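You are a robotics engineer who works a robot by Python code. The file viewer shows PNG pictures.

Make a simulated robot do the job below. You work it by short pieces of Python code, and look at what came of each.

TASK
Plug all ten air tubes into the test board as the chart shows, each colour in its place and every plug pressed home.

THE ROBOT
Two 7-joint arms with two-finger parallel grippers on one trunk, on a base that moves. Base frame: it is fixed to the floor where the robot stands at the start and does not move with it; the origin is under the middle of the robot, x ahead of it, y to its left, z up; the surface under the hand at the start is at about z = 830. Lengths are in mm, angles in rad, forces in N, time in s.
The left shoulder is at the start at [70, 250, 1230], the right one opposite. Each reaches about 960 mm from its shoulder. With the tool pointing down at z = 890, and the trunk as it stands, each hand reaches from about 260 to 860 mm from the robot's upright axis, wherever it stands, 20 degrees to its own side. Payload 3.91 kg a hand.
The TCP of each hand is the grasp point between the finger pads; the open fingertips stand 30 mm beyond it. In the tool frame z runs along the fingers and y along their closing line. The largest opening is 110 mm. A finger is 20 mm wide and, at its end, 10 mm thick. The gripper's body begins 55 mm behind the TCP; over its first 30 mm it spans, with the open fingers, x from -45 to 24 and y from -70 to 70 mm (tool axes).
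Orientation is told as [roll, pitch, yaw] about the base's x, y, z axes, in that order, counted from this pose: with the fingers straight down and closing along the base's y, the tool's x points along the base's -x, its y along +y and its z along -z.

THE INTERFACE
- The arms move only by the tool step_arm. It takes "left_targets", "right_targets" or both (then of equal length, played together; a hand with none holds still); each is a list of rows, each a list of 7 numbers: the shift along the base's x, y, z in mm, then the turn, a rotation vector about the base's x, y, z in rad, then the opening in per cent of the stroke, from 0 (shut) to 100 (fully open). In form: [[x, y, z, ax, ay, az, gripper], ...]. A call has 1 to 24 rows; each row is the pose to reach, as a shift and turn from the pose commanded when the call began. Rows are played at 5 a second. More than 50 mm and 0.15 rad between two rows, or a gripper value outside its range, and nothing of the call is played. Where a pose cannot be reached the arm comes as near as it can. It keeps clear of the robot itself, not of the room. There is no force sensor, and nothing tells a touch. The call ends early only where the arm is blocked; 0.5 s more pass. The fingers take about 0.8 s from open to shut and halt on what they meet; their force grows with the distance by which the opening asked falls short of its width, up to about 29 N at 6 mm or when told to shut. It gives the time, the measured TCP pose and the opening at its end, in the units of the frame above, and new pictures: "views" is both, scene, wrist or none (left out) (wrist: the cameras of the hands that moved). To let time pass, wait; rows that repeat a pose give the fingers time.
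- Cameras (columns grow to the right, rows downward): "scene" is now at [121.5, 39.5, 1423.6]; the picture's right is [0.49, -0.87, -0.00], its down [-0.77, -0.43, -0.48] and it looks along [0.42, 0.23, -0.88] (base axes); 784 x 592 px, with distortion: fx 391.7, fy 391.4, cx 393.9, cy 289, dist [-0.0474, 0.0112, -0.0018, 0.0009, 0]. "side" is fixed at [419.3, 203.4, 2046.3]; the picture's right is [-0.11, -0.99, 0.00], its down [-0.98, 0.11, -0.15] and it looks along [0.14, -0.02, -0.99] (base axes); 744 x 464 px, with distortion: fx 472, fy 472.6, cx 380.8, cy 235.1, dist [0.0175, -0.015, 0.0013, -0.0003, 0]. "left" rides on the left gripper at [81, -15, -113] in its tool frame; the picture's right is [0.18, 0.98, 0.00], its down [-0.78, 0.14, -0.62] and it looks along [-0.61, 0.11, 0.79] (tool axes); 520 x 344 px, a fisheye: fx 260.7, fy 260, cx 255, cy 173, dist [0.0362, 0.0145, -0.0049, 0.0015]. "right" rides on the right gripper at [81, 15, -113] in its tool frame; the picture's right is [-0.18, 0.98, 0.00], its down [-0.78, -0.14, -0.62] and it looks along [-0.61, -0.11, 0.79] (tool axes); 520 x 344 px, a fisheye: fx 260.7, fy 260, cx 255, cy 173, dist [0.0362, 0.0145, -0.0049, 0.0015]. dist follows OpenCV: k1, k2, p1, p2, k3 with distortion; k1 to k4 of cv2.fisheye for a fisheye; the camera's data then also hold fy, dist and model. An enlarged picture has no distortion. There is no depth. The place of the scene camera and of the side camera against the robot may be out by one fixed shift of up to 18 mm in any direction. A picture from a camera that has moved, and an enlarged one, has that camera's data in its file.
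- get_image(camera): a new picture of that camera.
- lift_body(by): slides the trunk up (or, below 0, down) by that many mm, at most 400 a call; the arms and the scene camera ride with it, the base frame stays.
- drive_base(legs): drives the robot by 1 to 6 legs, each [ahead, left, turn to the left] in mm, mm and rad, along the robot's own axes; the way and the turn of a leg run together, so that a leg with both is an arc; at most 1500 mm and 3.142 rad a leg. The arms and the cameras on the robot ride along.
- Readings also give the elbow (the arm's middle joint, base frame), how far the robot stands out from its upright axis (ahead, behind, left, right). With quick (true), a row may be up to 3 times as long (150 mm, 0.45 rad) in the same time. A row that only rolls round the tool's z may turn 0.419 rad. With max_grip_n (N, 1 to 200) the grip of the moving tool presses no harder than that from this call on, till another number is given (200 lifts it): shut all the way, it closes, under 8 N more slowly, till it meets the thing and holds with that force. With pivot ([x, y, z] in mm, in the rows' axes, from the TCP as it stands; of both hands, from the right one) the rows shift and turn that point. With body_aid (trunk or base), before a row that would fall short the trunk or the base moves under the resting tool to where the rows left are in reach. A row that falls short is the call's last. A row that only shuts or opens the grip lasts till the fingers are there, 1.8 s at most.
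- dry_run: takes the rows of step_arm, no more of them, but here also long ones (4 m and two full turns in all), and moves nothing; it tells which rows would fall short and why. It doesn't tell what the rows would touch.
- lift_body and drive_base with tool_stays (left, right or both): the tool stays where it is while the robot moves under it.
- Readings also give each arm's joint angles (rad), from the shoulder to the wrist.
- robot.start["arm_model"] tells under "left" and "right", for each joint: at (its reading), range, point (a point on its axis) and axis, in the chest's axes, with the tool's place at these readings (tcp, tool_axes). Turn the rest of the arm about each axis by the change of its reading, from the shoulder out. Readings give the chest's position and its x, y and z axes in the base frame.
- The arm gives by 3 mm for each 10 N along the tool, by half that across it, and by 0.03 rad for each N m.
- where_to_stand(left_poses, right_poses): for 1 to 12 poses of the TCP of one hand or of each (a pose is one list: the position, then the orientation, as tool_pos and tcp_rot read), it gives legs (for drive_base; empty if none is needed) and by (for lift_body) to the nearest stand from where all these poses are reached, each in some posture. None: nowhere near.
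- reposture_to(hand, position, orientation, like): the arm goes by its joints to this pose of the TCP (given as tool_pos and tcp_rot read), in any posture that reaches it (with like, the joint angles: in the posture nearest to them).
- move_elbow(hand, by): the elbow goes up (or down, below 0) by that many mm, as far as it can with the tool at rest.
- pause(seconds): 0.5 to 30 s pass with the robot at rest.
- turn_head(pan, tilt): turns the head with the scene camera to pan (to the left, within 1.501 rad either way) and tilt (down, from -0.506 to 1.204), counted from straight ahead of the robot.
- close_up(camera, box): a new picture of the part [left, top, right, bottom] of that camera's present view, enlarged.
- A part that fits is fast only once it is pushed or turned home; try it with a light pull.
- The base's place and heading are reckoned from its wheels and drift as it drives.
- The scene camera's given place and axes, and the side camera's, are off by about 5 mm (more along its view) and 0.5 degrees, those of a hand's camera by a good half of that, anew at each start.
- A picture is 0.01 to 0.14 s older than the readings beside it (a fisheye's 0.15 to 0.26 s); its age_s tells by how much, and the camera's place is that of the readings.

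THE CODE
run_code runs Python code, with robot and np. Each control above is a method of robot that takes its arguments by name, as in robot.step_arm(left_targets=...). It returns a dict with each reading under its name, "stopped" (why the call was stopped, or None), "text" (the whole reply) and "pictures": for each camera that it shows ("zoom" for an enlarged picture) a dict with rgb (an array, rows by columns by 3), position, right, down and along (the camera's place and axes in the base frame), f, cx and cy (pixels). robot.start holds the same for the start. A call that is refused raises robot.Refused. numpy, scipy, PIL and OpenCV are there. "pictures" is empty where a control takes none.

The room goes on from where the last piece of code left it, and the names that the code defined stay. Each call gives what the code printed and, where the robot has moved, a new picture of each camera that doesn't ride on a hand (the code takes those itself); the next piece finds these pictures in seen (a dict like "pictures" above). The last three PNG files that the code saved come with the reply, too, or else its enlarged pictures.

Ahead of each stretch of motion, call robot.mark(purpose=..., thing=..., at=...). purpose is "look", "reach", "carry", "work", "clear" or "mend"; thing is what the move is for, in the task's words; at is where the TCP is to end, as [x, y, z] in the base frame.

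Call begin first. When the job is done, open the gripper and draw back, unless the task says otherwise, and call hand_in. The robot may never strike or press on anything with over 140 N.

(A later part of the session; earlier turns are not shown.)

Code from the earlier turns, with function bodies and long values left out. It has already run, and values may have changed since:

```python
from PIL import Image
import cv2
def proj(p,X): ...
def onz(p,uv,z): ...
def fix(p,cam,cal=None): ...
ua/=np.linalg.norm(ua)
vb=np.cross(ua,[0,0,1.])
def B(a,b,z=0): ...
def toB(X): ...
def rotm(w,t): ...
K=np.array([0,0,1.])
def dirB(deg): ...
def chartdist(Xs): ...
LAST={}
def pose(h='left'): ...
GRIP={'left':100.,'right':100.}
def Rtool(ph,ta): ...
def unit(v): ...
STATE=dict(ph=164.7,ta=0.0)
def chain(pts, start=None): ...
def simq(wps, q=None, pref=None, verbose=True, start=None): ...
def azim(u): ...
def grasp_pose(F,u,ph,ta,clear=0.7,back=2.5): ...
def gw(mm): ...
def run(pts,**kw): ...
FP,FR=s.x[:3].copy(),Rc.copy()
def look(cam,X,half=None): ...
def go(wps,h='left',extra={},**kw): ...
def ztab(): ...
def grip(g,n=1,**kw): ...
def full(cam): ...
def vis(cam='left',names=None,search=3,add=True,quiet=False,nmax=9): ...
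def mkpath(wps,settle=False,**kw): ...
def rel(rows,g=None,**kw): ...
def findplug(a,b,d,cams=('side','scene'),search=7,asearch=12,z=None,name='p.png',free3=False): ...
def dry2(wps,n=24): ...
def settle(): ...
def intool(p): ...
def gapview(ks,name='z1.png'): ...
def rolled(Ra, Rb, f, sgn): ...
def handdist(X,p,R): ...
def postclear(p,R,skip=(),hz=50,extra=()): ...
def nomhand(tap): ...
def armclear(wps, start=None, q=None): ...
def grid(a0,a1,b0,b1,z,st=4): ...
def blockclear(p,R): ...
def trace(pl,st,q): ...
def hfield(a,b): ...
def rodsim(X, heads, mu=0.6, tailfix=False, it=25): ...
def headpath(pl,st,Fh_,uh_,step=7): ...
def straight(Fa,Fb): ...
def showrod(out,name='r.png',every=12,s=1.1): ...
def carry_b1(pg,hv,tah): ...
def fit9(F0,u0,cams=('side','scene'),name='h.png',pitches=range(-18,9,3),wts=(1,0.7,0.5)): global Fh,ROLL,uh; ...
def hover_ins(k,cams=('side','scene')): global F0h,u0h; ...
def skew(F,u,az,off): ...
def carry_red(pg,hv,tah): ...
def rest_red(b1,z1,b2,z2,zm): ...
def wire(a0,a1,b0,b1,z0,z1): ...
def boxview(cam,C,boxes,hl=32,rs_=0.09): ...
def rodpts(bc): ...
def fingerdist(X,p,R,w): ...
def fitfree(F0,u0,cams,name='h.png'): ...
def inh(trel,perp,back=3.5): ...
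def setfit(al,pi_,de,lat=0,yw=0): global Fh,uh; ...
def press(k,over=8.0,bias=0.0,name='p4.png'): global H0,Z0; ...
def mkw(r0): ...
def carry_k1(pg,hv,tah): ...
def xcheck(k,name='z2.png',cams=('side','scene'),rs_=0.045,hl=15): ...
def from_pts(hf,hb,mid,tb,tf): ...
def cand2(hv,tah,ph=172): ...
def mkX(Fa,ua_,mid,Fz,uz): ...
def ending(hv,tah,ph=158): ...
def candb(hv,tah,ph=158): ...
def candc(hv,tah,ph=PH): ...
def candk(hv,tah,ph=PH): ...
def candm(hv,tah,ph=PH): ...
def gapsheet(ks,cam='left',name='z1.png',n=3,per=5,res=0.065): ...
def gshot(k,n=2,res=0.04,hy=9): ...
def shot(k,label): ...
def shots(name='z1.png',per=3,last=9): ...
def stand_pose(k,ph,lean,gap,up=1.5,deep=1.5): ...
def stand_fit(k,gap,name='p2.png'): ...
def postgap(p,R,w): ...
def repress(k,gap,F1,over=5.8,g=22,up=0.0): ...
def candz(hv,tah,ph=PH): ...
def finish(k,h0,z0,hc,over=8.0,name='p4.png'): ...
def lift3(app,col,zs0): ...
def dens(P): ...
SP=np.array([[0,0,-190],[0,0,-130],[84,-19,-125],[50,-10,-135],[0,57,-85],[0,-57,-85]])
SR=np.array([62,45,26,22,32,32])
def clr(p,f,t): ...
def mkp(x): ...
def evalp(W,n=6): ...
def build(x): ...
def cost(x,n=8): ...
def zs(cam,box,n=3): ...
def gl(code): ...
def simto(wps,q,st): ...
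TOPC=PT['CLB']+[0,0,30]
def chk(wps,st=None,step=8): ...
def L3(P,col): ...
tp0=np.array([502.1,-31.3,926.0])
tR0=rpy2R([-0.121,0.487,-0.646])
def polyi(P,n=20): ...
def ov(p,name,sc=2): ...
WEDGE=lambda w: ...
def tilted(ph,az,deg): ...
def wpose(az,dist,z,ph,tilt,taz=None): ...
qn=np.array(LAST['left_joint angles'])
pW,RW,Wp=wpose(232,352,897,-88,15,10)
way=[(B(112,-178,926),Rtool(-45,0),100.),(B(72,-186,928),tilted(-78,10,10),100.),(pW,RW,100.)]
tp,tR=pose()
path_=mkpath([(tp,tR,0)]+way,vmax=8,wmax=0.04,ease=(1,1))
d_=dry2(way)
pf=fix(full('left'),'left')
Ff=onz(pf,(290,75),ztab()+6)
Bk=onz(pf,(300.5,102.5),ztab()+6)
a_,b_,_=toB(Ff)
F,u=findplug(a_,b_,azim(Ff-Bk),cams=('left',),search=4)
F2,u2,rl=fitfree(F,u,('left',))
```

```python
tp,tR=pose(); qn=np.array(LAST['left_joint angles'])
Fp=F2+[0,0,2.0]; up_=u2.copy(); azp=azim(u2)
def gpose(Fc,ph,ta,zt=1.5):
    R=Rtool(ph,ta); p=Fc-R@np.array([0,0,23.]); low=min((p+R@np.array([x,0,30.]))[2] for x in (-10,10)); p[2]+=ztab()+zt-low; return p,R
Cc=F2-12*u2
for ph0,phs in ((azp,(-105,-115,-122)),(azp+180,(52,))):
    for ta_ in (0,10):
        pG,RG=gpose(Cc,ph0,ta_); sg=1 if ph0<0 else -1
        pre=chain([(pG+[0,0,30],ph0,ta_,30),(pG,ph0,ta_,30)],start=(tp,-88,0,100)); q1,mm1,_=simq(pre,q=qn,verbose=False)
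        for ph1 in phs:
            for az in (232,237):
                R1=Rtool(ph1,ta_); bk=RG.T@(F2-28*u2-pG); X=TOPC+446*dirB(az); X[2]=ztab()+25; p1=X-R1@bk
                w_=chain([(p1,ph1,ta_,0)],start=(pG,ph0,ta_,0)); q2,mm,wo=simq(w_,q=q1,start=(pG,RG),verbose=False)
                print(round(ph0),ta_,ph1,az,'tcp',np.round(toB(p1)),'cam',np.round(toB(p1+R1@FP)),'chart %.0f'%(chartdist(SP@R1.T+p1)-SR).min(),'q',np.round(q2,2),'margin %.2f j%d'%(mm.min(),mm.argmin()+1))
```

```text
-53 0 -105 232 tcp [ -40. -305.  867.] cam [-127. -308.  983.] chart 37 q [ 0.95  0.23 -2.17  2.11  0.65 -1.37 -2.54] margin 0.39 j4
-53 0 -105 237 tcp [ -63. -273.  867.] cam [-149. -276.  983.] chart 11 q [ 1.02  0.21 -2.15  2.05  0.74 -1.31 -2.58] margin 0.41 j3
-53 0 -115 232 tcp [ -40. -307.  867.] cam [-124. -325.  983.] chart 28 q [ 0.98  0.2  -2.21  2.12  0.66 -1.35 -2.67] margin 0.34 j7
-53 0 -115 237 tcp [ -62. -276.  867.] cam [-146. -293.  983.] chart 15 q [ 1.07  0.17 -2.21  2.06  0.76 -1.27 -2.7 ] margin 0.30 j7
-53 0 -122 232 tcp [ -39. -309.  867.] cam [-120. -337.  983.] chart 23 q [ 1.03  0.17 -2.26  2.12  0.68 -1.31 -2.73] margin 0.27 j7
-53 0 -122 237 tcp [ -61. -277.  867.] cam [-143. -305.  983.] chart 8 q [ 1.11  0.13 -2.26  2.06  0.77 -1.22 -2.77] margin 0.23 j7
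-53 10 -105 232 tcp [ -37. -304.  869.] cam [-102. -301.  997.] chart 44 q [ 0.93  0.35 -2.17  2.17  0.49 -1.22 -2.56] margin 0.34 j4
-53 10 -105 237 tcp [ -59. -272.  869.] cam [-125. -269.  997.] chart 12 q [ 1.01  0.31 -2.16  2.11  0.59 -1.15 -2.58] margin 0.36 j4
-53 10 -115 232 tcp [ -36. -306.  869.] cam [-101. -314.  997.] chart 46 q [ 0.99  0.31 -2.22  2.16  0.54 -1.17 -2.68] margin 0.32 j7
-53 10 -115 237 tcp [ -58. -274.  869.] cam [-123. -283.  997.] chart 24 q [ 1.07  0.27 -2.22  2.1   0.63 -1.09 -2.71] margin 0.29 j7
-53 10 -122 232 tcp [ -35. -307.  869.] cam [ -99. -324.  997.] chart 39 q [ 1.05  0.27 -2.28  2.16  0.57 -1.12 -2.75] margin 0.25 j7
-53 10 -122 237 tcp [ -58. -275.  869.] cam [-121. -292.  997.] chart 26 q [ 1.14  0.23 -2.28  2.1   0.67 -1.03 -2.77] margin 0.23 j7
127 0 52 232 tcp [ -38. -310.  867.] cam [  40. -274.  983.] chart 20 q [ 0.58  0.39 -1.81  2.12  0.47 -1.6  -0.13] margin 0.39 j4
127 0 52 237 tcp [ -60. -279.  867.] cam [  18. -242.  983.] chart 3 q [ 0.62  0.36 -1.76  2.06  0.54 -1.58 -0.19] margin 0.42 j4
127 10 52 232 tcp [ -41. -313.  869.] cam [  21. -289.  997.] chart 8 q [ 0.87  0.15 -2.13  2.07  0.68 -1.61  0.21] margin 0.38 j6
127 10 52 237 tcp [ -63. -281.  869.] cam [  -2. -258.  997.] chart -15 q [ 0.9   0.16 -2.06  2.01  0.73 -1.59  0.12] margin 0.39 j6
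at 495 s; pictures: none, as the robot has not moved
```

```python
tp,tR=pose(); TA_=12
pG,RG=gpose(Cc,azp,TA_,zt=2.2); g30=gw(30)
way=[(pG+[0,0,28],Rtool(azp-4,TA_-2),gw(40)),(pG,RG,g30)]
print(toB(pG)); simq(way)
robot.mark(purpose='mend',thing='black 1B plug: grip it to draw the kink out of its tube',at=list(map(float,pG)))
ok=go(way,vmax=16,settle=True); settle(); STATE['ph'],STATE['ta']=azp,TA_
pw=look('left',F2-8*u2,43); F3,u3,rl=fitfree(F2,u2,('left',)); tp,tR=pose(); print('in tool',tR.T@(F3-tp),tR.T@u3)
im=robot.get_image(camera='left')['pictures']['left']['rgb']; Image.fromarray(im).resize((1040,688),Image.LANCZOS).save('p1.png')
```

```text
[  30.38 -200.95  854.18]
sim q [ 0.87  0.66 -2.04  2.16  0.35 -1.19 -1.92] margins [1.84 0.9  0.37 0.19 2.32 0.51 0.75] worst 0.0 elbow [ 371.57  -65.31 1166.92]
err [-0.09  1.25 -0.28] [ 6.59  0.48 -1.39]
t 497.8 left [361.4, 14.2, 853.9] [-0.005, 0.205, 2.477] w 29.9 q [0.909, 0.642, -2.087, 2.169, 0.349, -1.19, -1.881] elbow [414.8, 375.3, 1169.5] chest [94.9, -104.0, 1382.0]
[(np.float64(0.715), -9.7), (np.float64(0.715), -9.7), (np.float64(0.715), -9.6), (np.float64(0.715), -9.6), (np.float64(0.715), -9.7)]
face [  17.6  -191.01  824.8 ] az -53.0 pitch -9.7 roll 35 tip [   7.37 -183.3   822.61] back [  39.63 -207.64  829.51]
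in tool [10.74  0.68 31.96] [ 0.93 -0.01  0.37]
at 498 s; pictures: scene, side, h.png, p1.png
```

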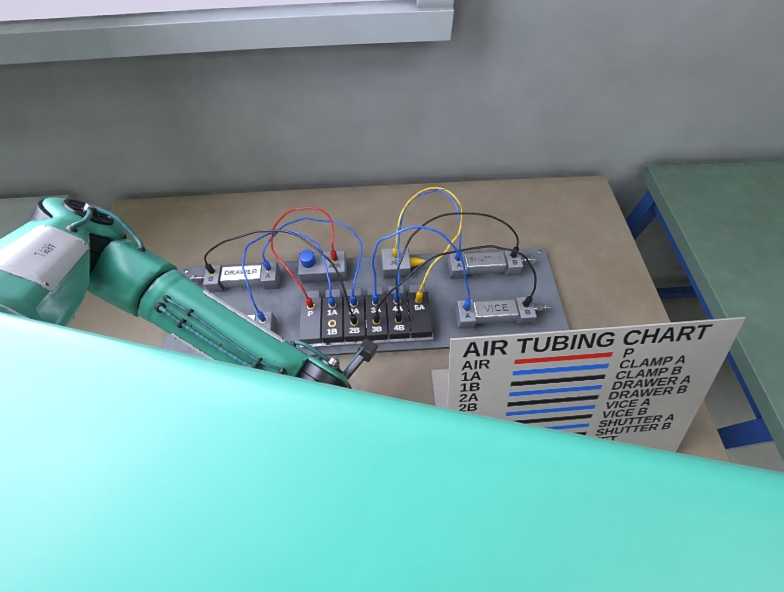

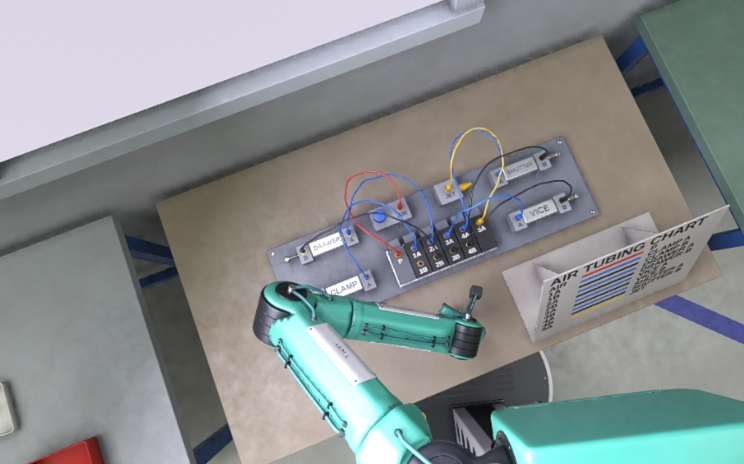

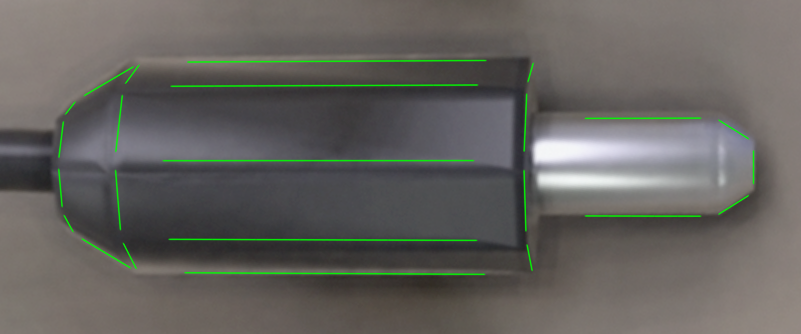

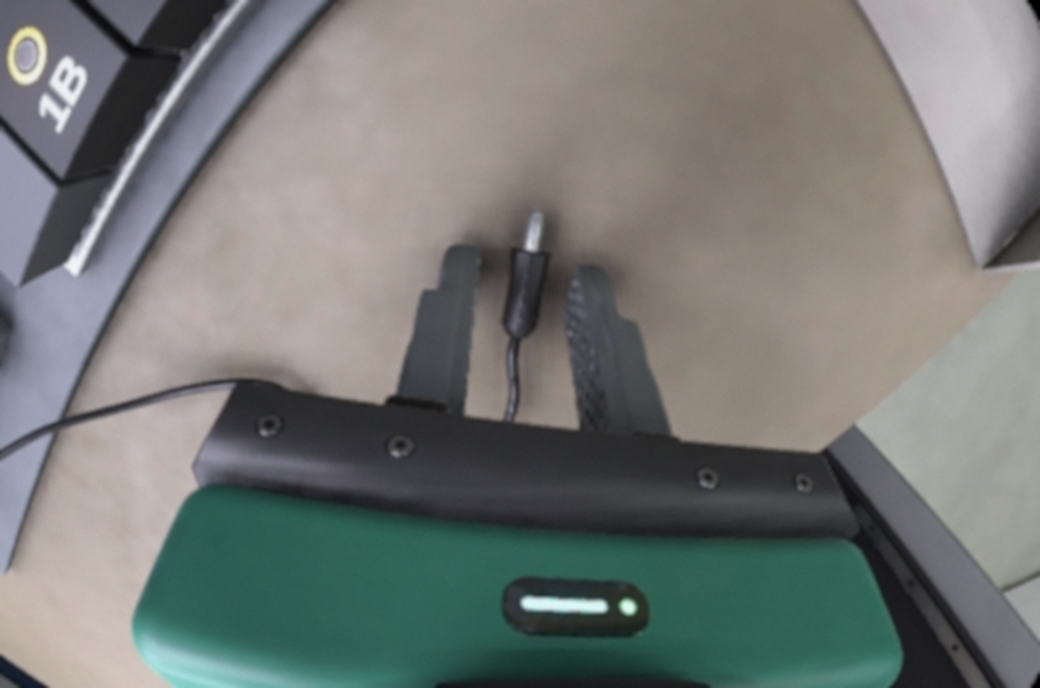

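```python
grip(0); assert 9.5<LAST['left_gripper_width']<13.8
tp,tR=pose(); BKt=tR.T@(F3+[0,0,1.2]-28*u3-tp)
def spose(az,D,ph,ta,zb):
    R=Rtool(ph,ta); h=np.sqrt(D*D-(zb-TOPC[2])**2); X=TOPC+h*dirB(az); X[2]=zb; return X-R@BKt,R
p1,R1=spose(233,395,-90,12,850); p2,R2=spose(231.5,440,-116,14,850)
way=[(tp+[0,0,12]-5*vb,Rtool(azp-6,12),0.),(p1,R1,0.),(p2,R2,0.)]
path_=mkpath([(tp,tR,0)]+way,vmax=8,wmax=0.04,ease=(1,1))
print('chart',min((chartdist(SP@R.T+p)-SR).min() for p,R,_ in path_),toB(p2)); simq(way); d_=dry2(way); print(d_)
if 'every row' in d_:
    robot.mark(purpose='mend',thing='black 1B tube: draw it straight',at=list(map(float,p2)))
    ok=go(way,vmax=16,wmax=0.12,settle=True); settle(); STATE['ph'],STATE['ta']=-116,14
    tp,tR=pose(); print('D',np.linalg.norm(tp+tR@BKt-TOPC))
    im=robot.get_image(camera='left')['pictures']['left']['rgb']; Image.fromarray(im).resize((1040,688),Image.LANCZOS).save('p1.png')
    Zb=zs('side',[300,240,520,400]); Image.fromarray(Zb['rgb']).save('z2.png')
```

```text
t 499.0 left [361.9, 14.5, 854.1] [0.001, 0.211, 2.478] w 11.7 q [0.909, 0.648, -2.087, 2.171, 0.344, -1.18, -1.883] elbow [413.1, 375.4, 1173.6] chest [94.9, -104.0, 1382.1]
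chart 44.103758918747914 [ -25.86 -301.66  873.74]
sim q [ 1.01  0.37 -2.25  2.2   0.49 -1.08 -2.7 ] margins [1.96 0.78 0.32 0.29 2.38 0.84 0.3 ] worst 0.0 elbow [ 256.61  -24.17 1171.78]
every row is in reach
err [ 0.05 -1.07 -0.44] [ 0.16 -1.02  0.71]
t 501.6 left [279.2, -68.9, 873.3] [-0.001, 0.244, 1.384] w 11.7 q [1.101, 0.291, -2.347, 2.201, 0.471, -1.028, -2.567] elbow [501.6, 249.6, 1195.9] chest [94.8, -104.5, 1379.9]
D 441.18033606041934
at 502 s; pictures: scene, side, p1.png, z2.png
```

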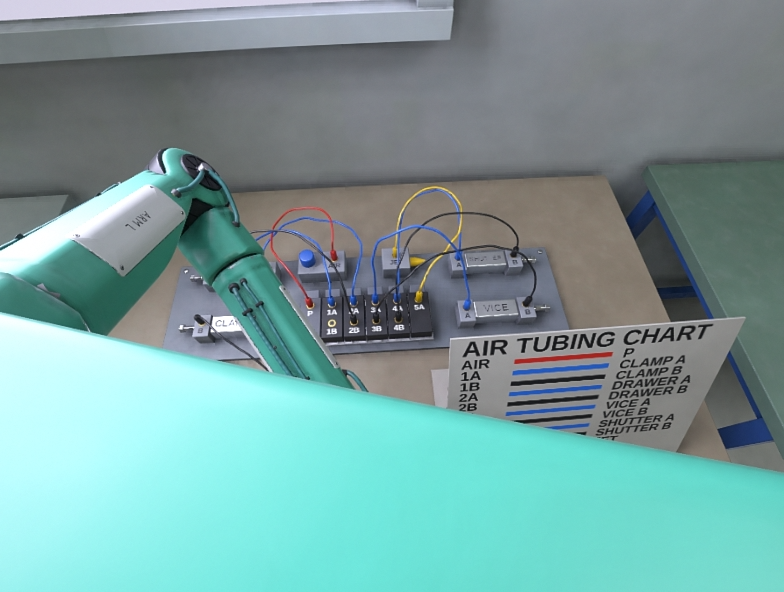

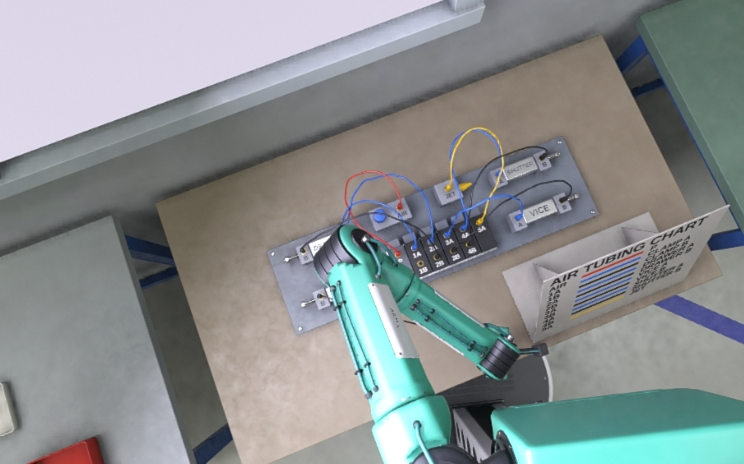

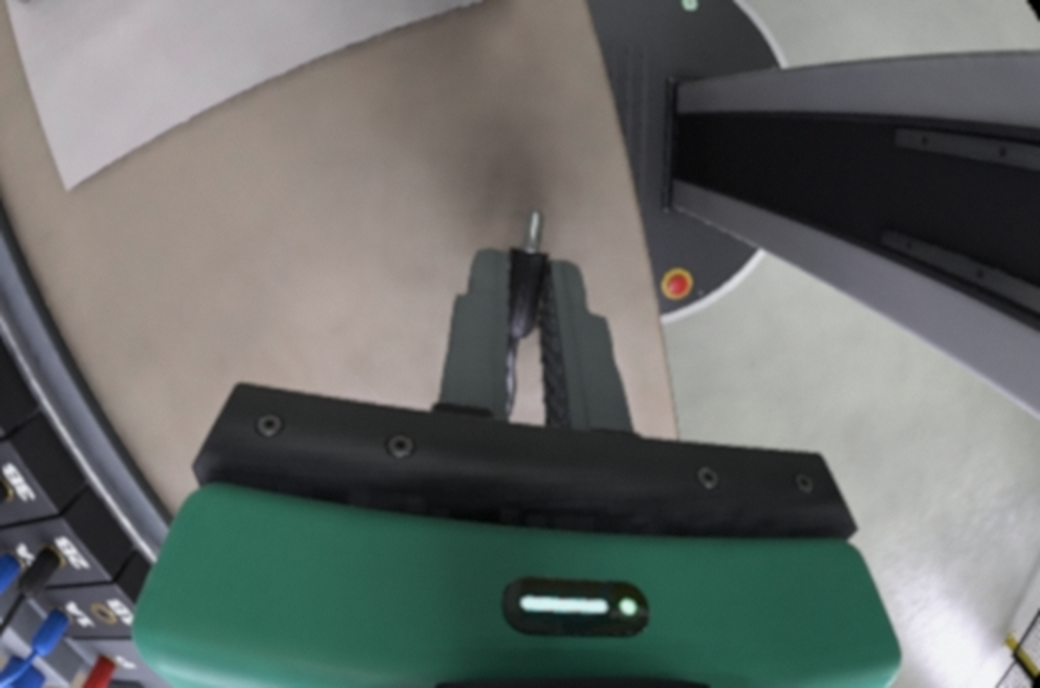

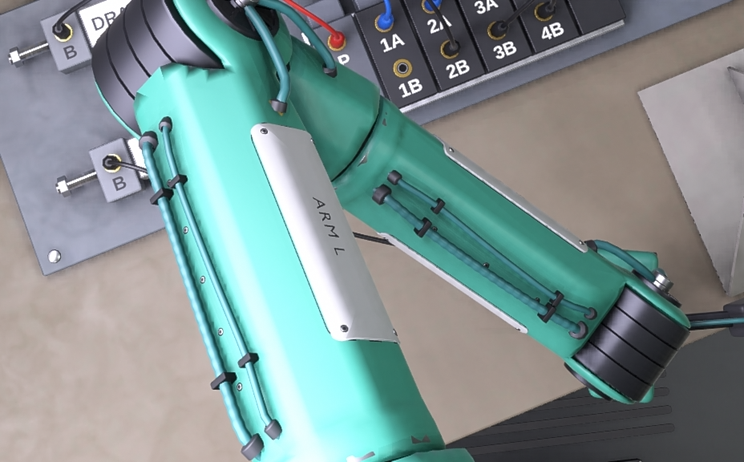

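```python
def chordview():
    tp,tR=pose(); Xb=tp+tR@BKt; ln=TOPC+(Xb-TOPC)*np.linspace(0,1,40)[:,None]; ims=[]
    for cam,box in (('scene',[180,295,300,385]),('side',[310,280,460,372])):
        p=fix(zs(cam,box),cam); im=p['rgb'].copy()
        for x in proj(p,ln): cv2.circle(im,(int(x[0]),int(x[1])),1,(255,0,255),-1)
        ims.append(cv2.resize(im,(int(im.shape[1]*600/im.shape[0]),600)))
    Image.fromarray(np.hstack(ims)).save('z1.png')
    Zc=zs('left',[225,95,315,215]); Image.fromarray((np.clip(Zc['rgb']/255.,0,1)**0.5*255).astype(np.uint8)).save('z2.png')
chordview()
```

```text
at 502 s; pictures: z1.png, z2.png
```

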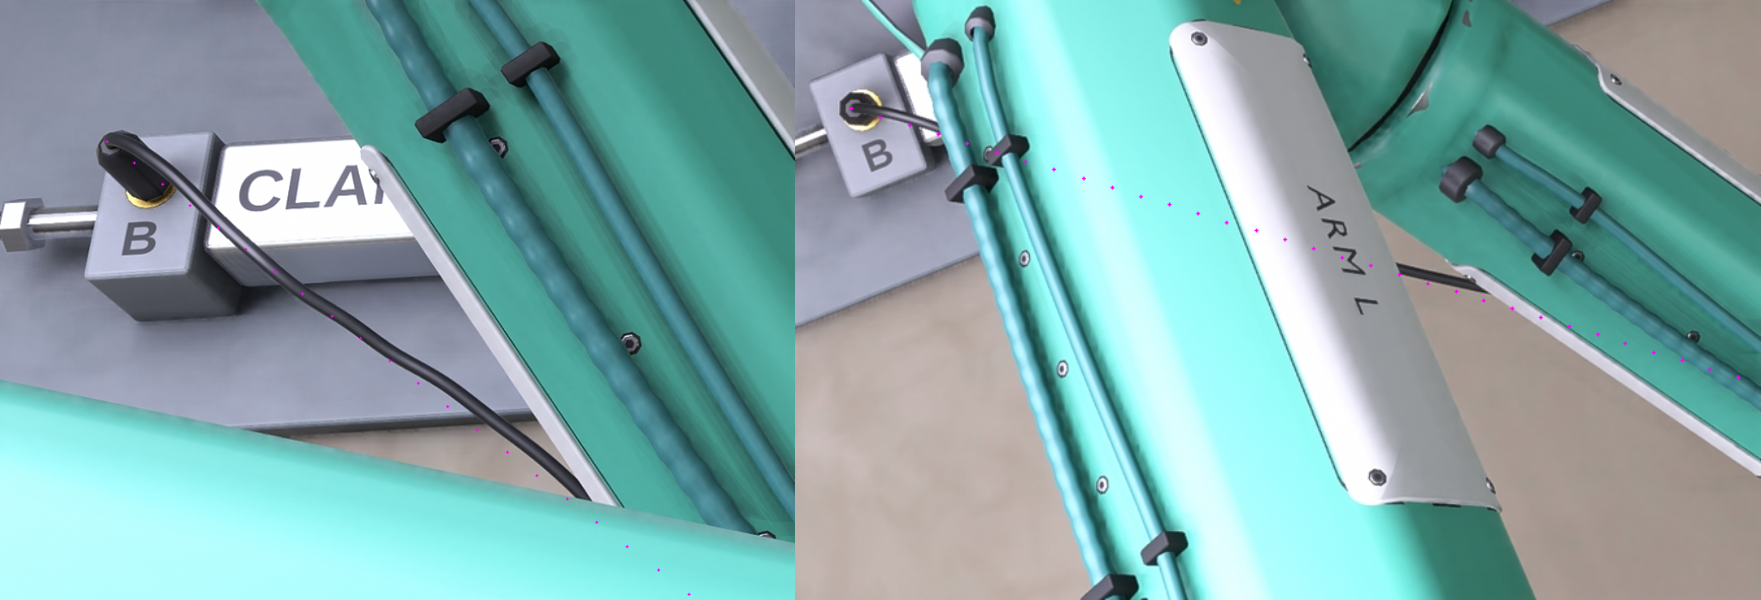

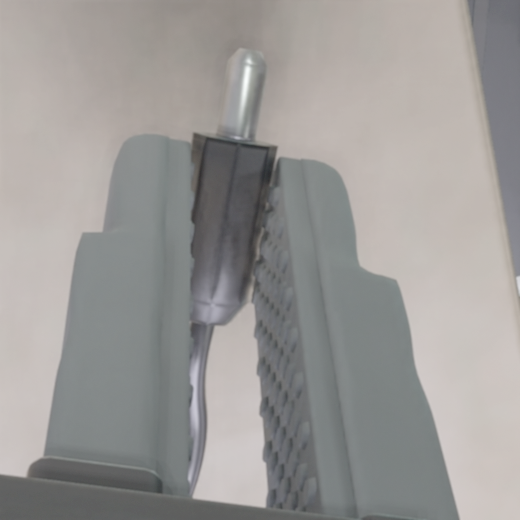

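```python
tp,tR=pose(); d_=dirB(233); rel([4*d_,8*d_,10*d_,10*d_]); settle(); tp,tR=pose(); print('D',np.linalg.norm(tp+tR@BKt-TOPC),'chart',(chartdist(SP@tR.T+tp)-SR).min()); chordview()
```

```text
t 503.0 left [276.1, -77.3, 874.0] [-0.001, 0.244, 1.384] w 11.7 q [1.091, 0.265, -2.337, 2.194, 0.48, -1.045, -2.557] elbow [498.5, 242.0, 1188.0] chest [94.9, -104.7, 1379.9]
D 449.72618761663875 chart 51.69587491071108
at 504 s; pictures: scene, side, z1.png, z2.png
```

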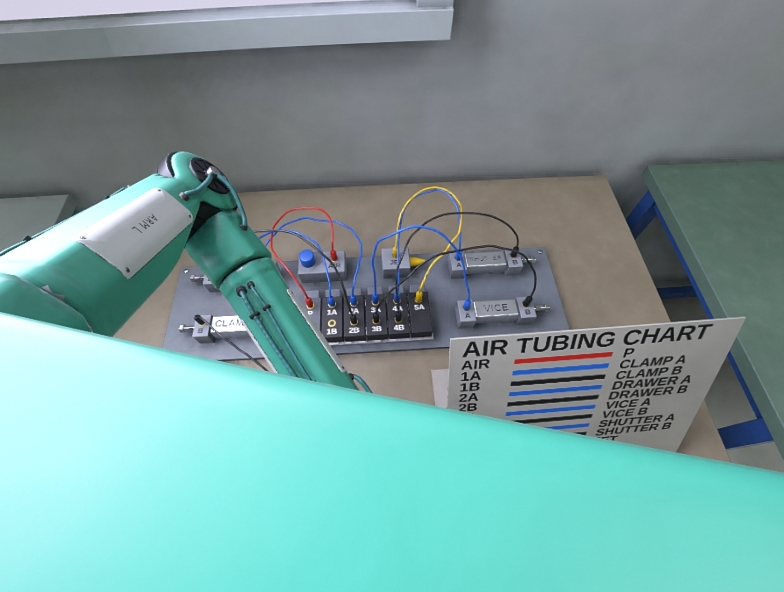

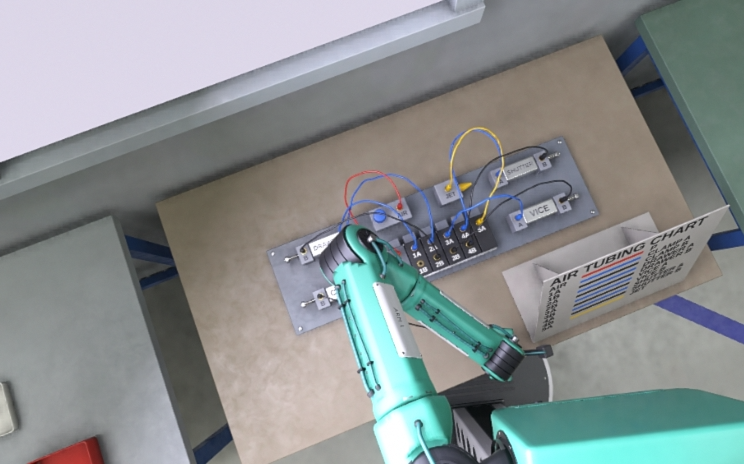

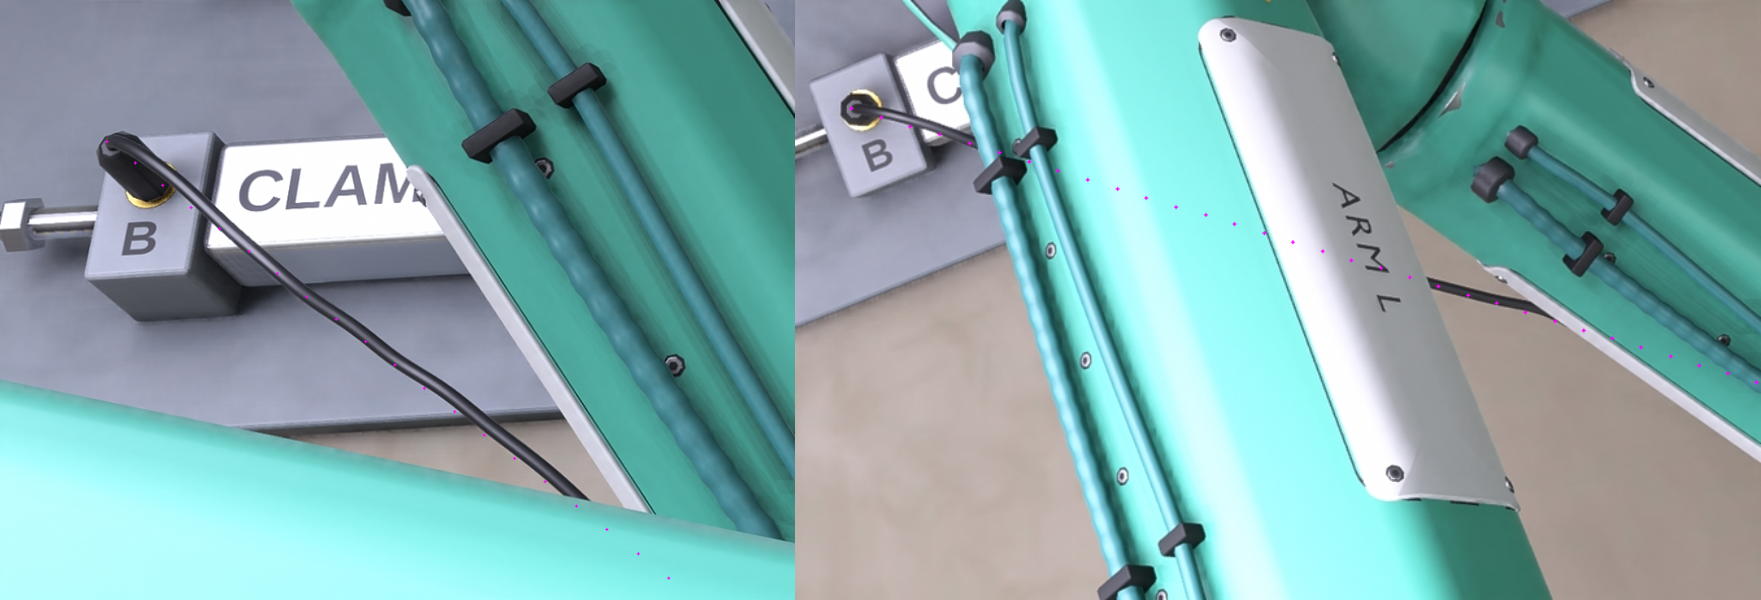

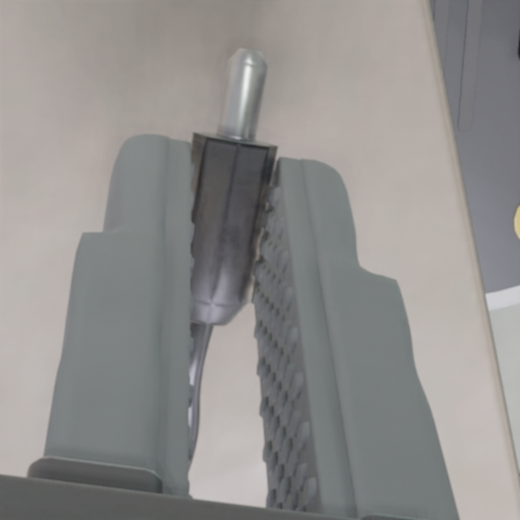

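```python
tp,tR=pose(); d_=dirB(233); rel([3*d_,5*d_,5*d_]); tp,tR=pose(); print('D',np.linalg.norm(tp+tR@BKt-TOPC)); chordview()
pL,RL=spose(233.5,405,-124,12,831); pL[2]=855.0
way=[(pL+[0,0,12]+10*d_,Rtool(-123,12),0.),(pL,RL,0.)]; print(toB(pL)); simq(way)
robot.mark(purpose='mend',thing='black 1B plug: set it down pointing away from CLAMP B',at=list(map(float,pL)))
ok=go(way,vmax=14,settle=True); STATE['ph'],STATE['ta']=-124,12
if ok:
    grip(gw(34)); settle(); tp,tR=pose(); Fg=tp+tR@(BKt+28*np.array([0.93,0,0.37])); Fg[2]=ztab()+6
    im=robot.get_image(camera='left')['pictures']['left']['rgb']; Image.fromarray(im).resize((1040,688),Image.LANCZOS).save('p1.png')
```

```text
t 504.7 left [274.1, -82.3, 872.4] [-0.001, 0.242, 1.384] w 11.7 q [1.086, 0.253, -2.332, 2.187, 0.485, -1.051, -2.553] elbow [501.6, 232.6, 1185.4] chest [94.9, -104.6, 1379.9]
D 455.2903826043989
[  -4.86 -268.77  855.  ]
sim q [ 1.17  0.33 -2.41  2.15  0.54 -0.91 -2.77] margins [1.8  0.69 0.16 0.33 2.32 1.   0.23] worst 0.0 elbow [ 232.99    4.67 1219.91]
err [-0.94  0.5  -0.1 ] [ 0.1  -1.07 -3.69]
t 506.3 left [304.4, -38.4, 854.9] [-0.001, 0.209, 1.24] w 11.7 q [1.185, 0.309, -2.428, 2.154, 0.527, -0.908, -2.733] elbow [508.2, 259.5, 1224.4] chest [94.2, -104.4, 1381.8]
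t 506.9 left [304.1, -38.6, 856.9] [0.001, 0.209, 1.24] w 33.9 q [1.187, 0.307, -2.428, 2.154, 0.529, -0.908, -2.733] elbow [510.8, 255.3, 1225.2] chest [94.1, -104.4, 1381.8]
at 507 s; pictures: scene, side, z1.png, z2.png, p1.png
```

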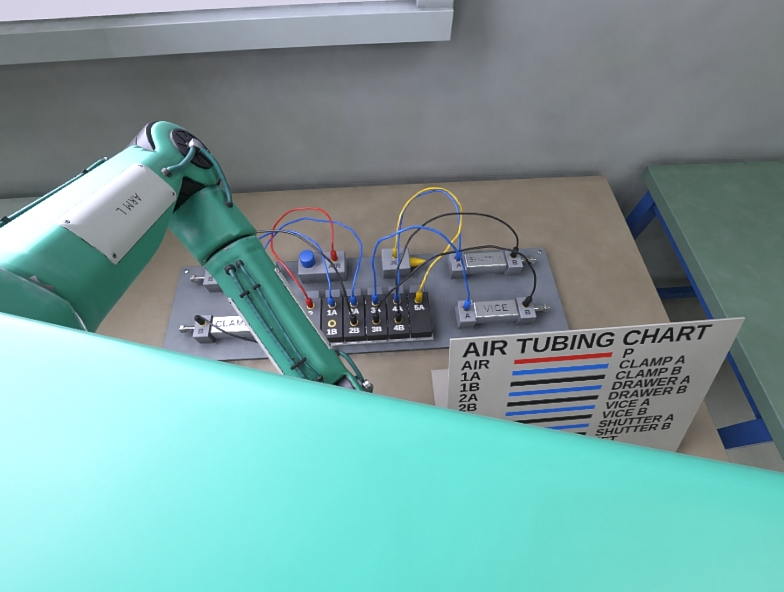

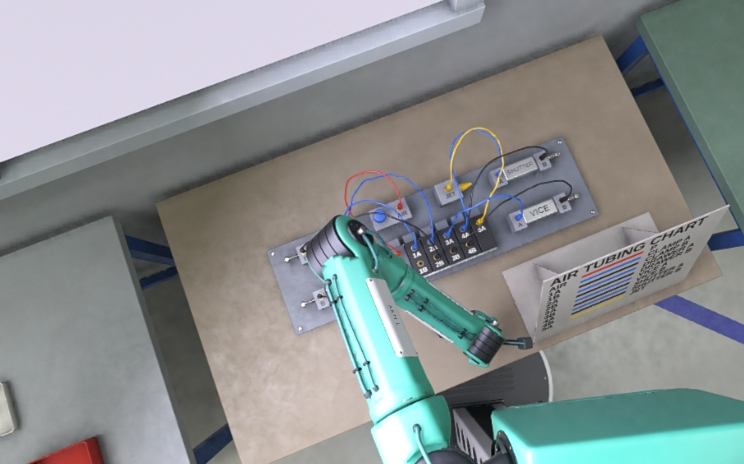

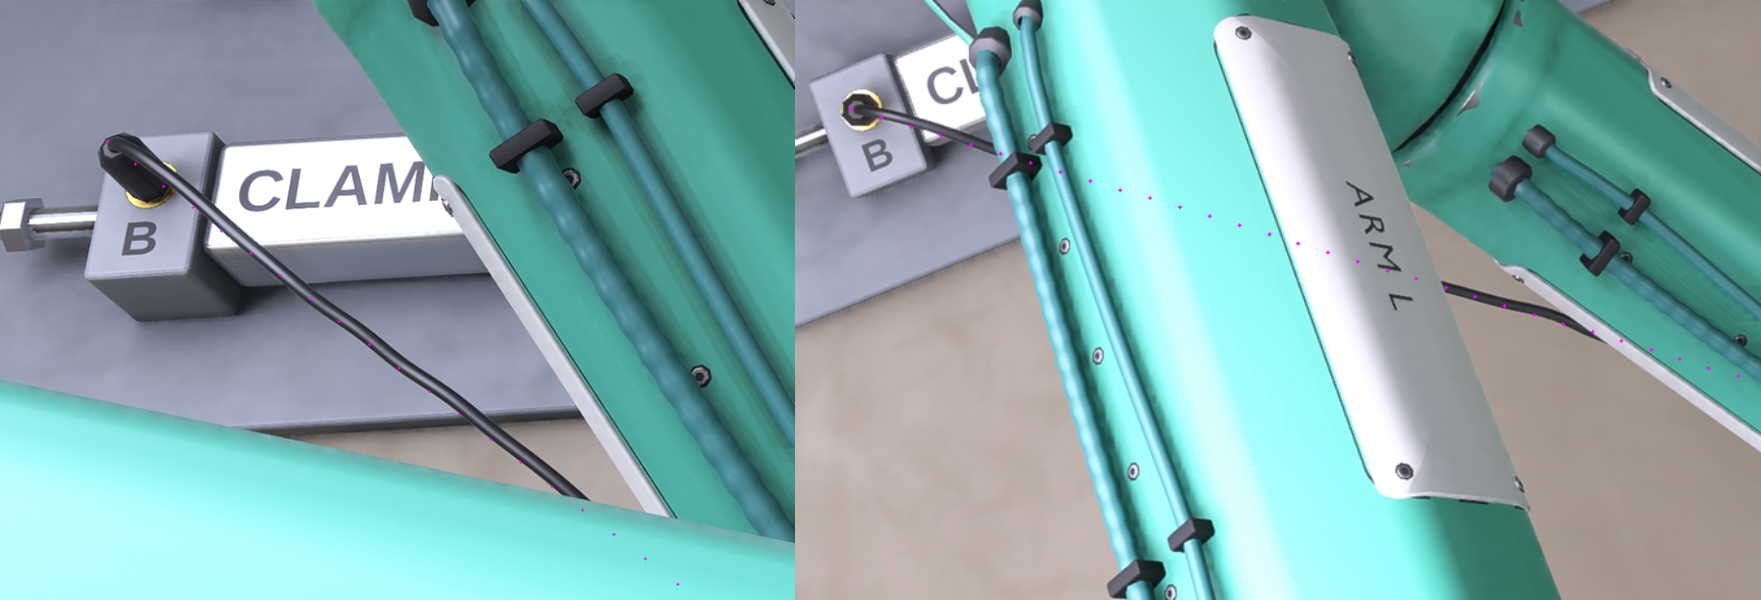

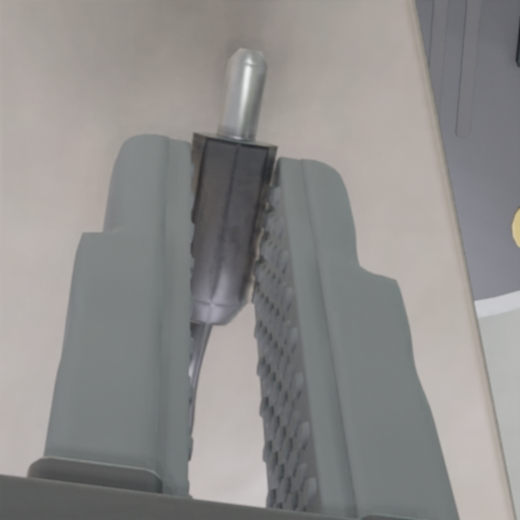

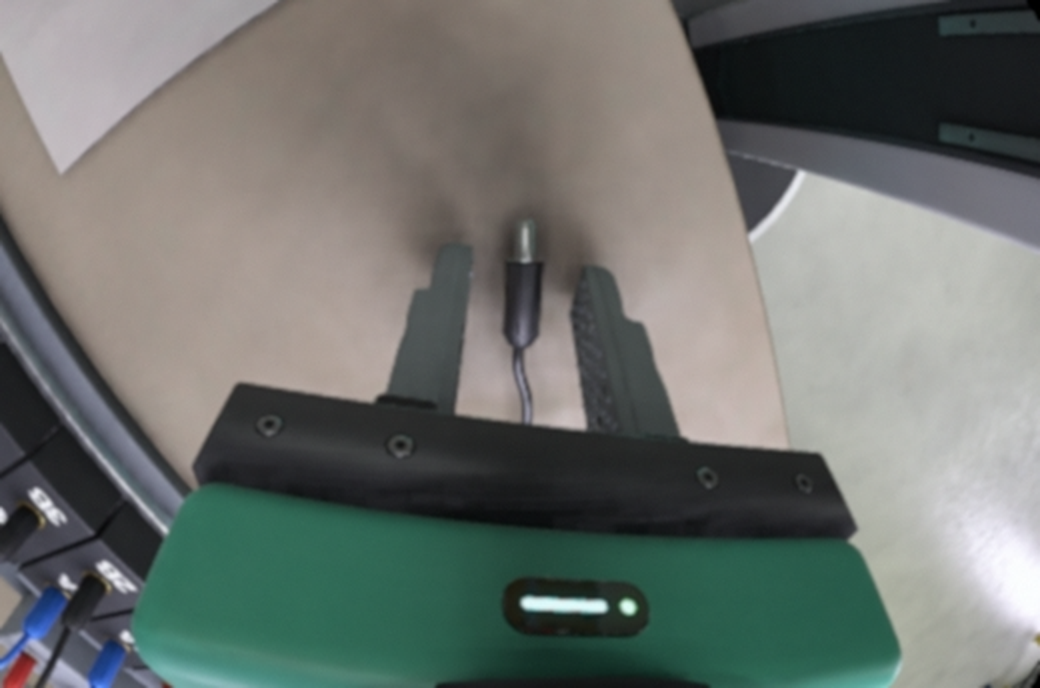

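```python
tp,tR=pose(); pf=fix(full('left'),'left')
Ff=onz(pf,(262,131.5),ztab()+6); Bk=onz(pf,(260,173),ztab()+6); print(toB(Ff),azim(Ff-Bk))
F4,u4,rl=fitfree(Ff,unit(Ff-Bk),('left',))
php=azim(u4)%360; Fq=F4.copy(); Fq[2]=ztab()+6
pk=grasp_pose(Fq,dirB(php),php,45); g26=gw(26)
pl=[(tp+[0,0,50]+4*ua+3*vb,-116,8,GRIP['left']),(B(28,-245,928),-40,0,g26),(B(36,-240,928),60,0,g26),(B(30,-246,922),160,6,g26),(pk+[0,0,52]-14*dirB(php),php-22,30,g26),(pk+[0,0,26]-8*dirB(php),php,45,g26)]
q=trace(pl+[(pk,php,45,g26)],(tp,-124,12,GRIP['left']),np.array(LAST['left_joint angles']))
path_=mkpath([(tp,tR,0)]+chain(pl),vmax=8,wmax=0.06,ease=(1,1)); print('chart',min((chartdist(SP@R.T+p)-SR).min() for p,R,_ in path_),'cam min b',min(toB(p+R@FP)[1] for p,R,_ in path_))
print(dry2(chain(pl)))
```

```text
[ -14.73 -276.07  826.55] -116.22565216356814
[(np.float64(0.737), -12.1), (np.float64(0.737), -12.1), (np.float64(0.737), -12.1), (np.float64(0.737), -12.1), (np.float64(0.737), -12.1)]
face [ -15.1  -276.43  825.79] az -116.9 pitch -12.1 roll 23 tip [ -26.43 -282.18  823.06] back [   9.3  -264.02  831.68]
[  -0. -267.  907.] -116 8 q [ 1.21  0.36 -2.32  2.28  0.61 -1.1  -2.65] margin 0.17 j3 worst 0 elbow [ 242.    9. 1236.] wrist [  23. -255. 1095.]
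[  28. -245.  928.] -40 0 q [ 0.85  0.6  -1.88  2.33  0.64 -1.52 -1.72] margin 0.18 j4 worst 0 elbow [ 350.  -64. 1154.] wrist [  28. -245. 1118.]
[  36. -240.  928.] 60 0 q [ 0.55  0.67 -1.57  2.34  0.55 -1.65 -0.21] margin 0.18 j4 worst 0 elbow [ 391. -136. 1107.] wrist [  36. -240. 1118.]
[  30. -246.  922.] 160 6 q [ 0.52  0.64 -1.51  2.29  0.67 -1.66  1.49] margin 0.18 j4 worst 0 elbow [ 383. -142. 1097.] wrist [  23. -227. 1111.]
[  25. -256.  902.] 221.05937383644664 30 q [ 0.24  0.8  -1.2   2.21  0.94 -1.21  2.14] margin 0.23 j4 worst 0 elbow [ 455. -215. 1102.] wrist [  87. -184. 1066.]
[  19. -259.  876.] 243.05937383644664 45 q [ 0.04  0.87 -1.09  2.12  1.06 -0.77  2.16] margin 0.32 j4 worst 0 elbow [ 489. -265. 1113.] wrist [ 139. -198. 1010.]
[  12. -262.  850.] 243.05937383644664 45 q [ 0.03  0.82 -1.11  2.04  1.06 -0.75  2.12] margin 0.43 j4 worst 0 elbow [ 477. -270. 1100.] wrist [ 132. -202.  984.]
chart 43.258673036424085 cam min b -319.0903463300122
every row is in reach
at 507 s; pictures: scene, side, h.png
```

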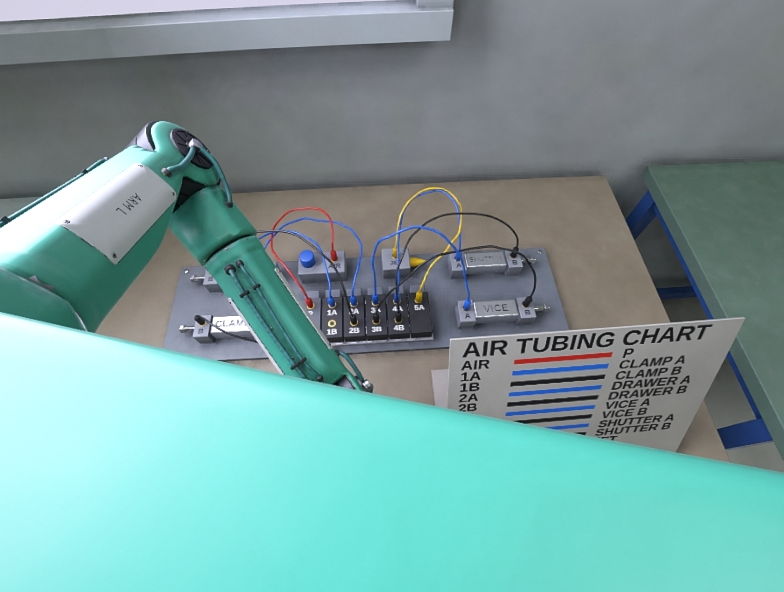

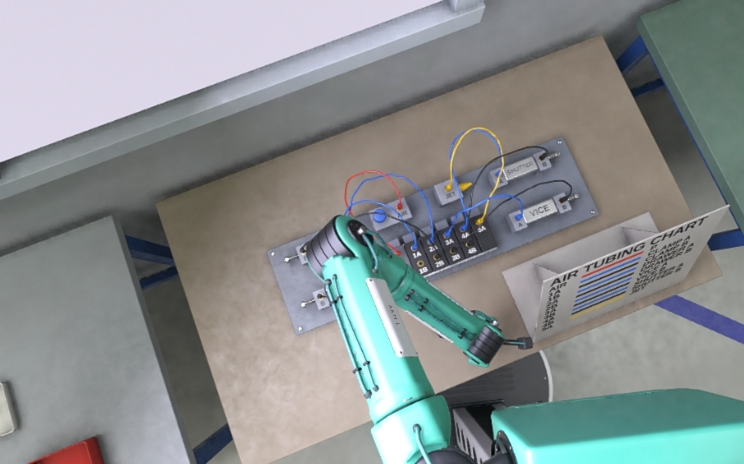

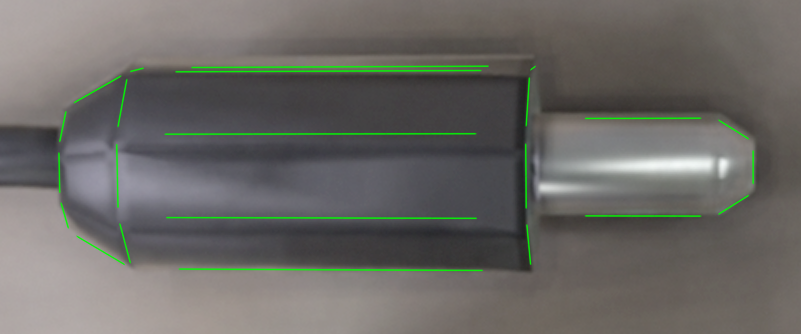

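```python
tp,tR=pose(); TAP=49
pk=grasp_pose(Fq,dirB(php),php,TAP,clear=0.8,back=1.0)
pl=[(tp+[0,0,50]+4*ua+3*vb,-116,8,GRIP['left']),(B(24,-245,924),-40,0,g26),(B(28,-240,924),60,0,g26),(B(26,-246,920),160,6,g26),(pk+[0,0,52]-14*dirB(php),php-22,32,g26),(pk+[0,0,22]-6*dirB(php),php,TAP,g26)]
robot.mark(purpose='reach',thing='black 1B plug on the table',at=list(map(float,pk)))
ok=run(pl,vmax=22,wmax=0.142,settle=True); settle(); print(ok,toB(pose()[0]))
F5,u5,rl=fitfree(F4,u4,('left',)); tp,tR=pose(); print('in tool',tR.T@(F5-tp),tR.T@u5)
im=robot.get_image(camera='left')['pictures']['left']['rgb']; Image.fromarray(im).resize((1040,688),Image.LANCZOS).save('p1.png')
```

```text
err [ 1.12  0.05 -0.68] [0.34 0.6  2.13]
t 519.3 left [309.1, -15.3, 869.9] [0.001, 0.855, 1.37] w 26.7 q [-0.459, 0.41, -0.368, 2.08, 1.023, -1.295, 1.714] elbow [12.3, 301.8, 1041.3] chest [92.8, -103.1, 1380.3]
True [  16.8  -258.86  869.9 ]
[(np.float64(0.66), -16.6), (np.float64(0.653), -16.6), (np.float64(0.597), -16.6), (np.float64(0.592), -12.6), (np.float64(0.59), -8.3)]
face [ -14.84 -274.93  826.7 ] az -118.1 pitch -16.6 roll -15 tip [ -25.82 -280.8   822.98] back [   8.82 -262.28  834.72]
in tool [-9.31 -0.03 55.12] [0.41 0.02 0.91]
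at 520 s; pictures: scene, side, h.png, p1.png
```

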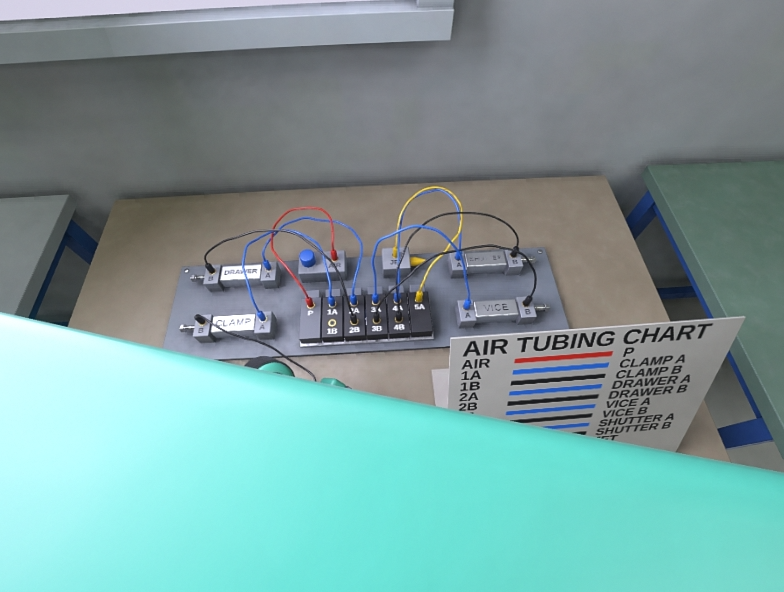

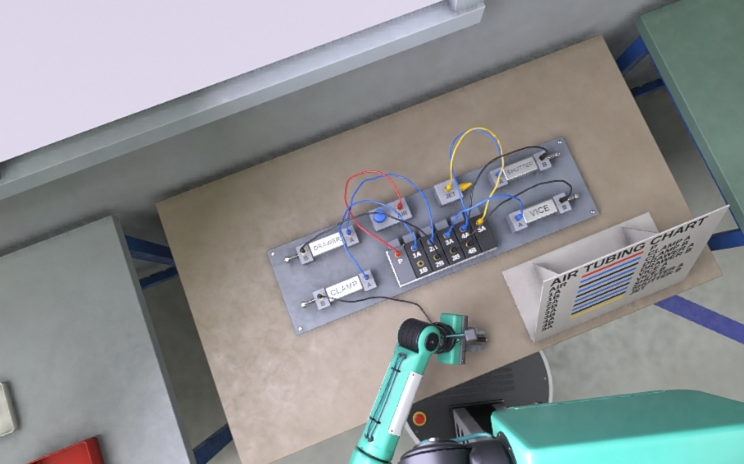

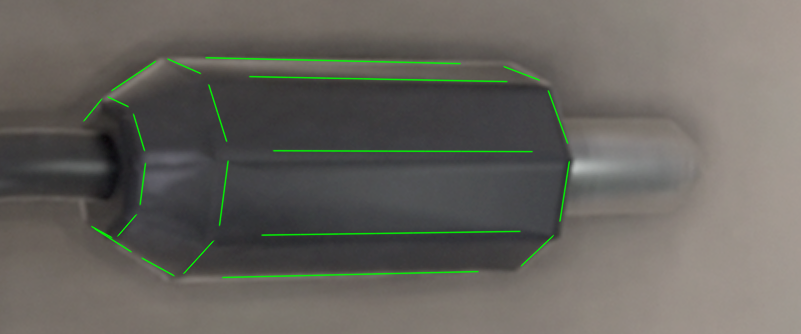

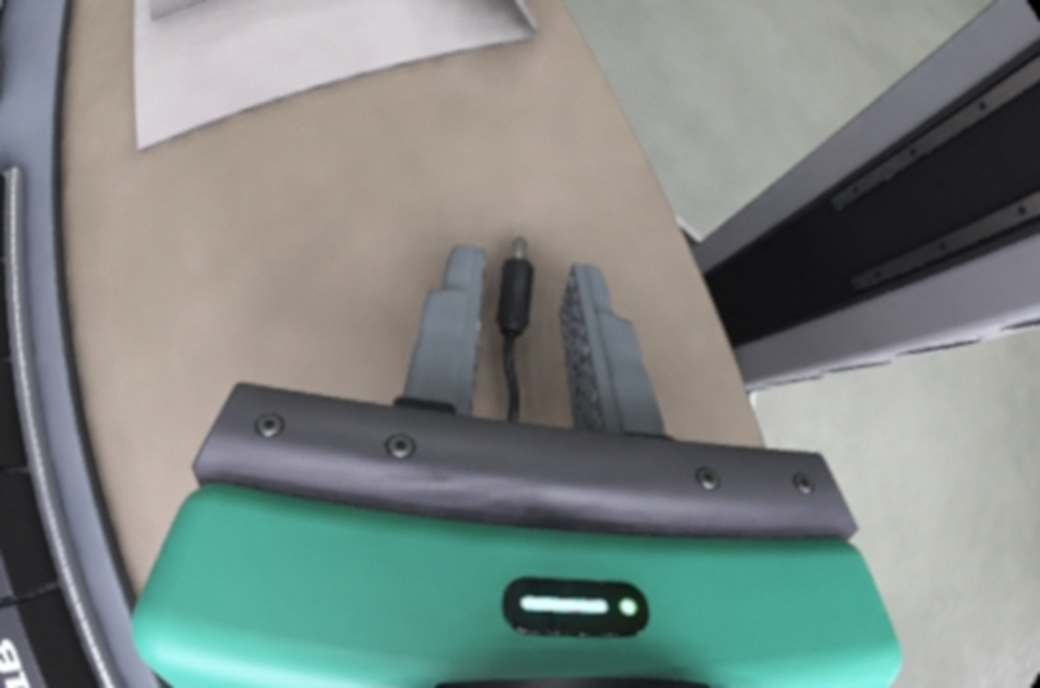

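```python
Fq=F5.copy(); Fq[2]=ztab()+6; php=242.5; uq=dirB(php)*np.cos(np.radians(13))-K*np.sin(np.radians(13))
pk=grasp_pose(Fq,dirB(php),php,TAP,clear=0.9,back=1.0); Rk=Rtool(php,TAP)
print('face in tool at grasp',Rk.T@(F5-pk),'corner behind face',(Rk.T@(F5-pk)-[10,0,30])@(Rk.T@uq))
ok=run([(pk,php,TAP,GRIP['left'])],vmax=8,settle=True); settle()
F6,u6,rl=fitfree(F5,uq,('left',),name='p2.png'); tp,tR=pose(); Ft=tR.T@(F6-tp); ut=tR.T@u6; print('in tool',Ft,ut,'corner behind face',(Ft-[10,0,30])@ut)
```

```text
face in tool at grasp [ 3.23 -0.   37.21] corner behind face 3.188814309082631
err [-2.23  0.24 -0.78] [-0.63  0.81  2.9 ]
t 521.1 left [306.2, -20.4, 847.9] [0.001, 0.856, 1.361] w 26.7 q [-0.449, 0.394, -0.387, 2.018, 1.018, -1.271, 1.67] elbow [13.5, 291.9, 1036.9] chest [92.8, -103.1, 1380.3]
[(np.float64(0.629), -15.5), (np.float64(0.628), -10.6), (np.float64(0.624), -15.6), (np.float64(0.623), -15.5), (np.float64(0.615), -8.9)]
face [ -14.79 -276.87  826.73] az -119.3 pitch -15.5 roll 29 tip [ -25.71 -283.02  823.27] back [   8.73 -263.65  834.2 ]
in tool [ 4.08 -0.31 37.29] [0.43 0.03 0.9 ] corner behind face 4.026038688340473
at 522 s; pictures: scene, side, p2.png
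```

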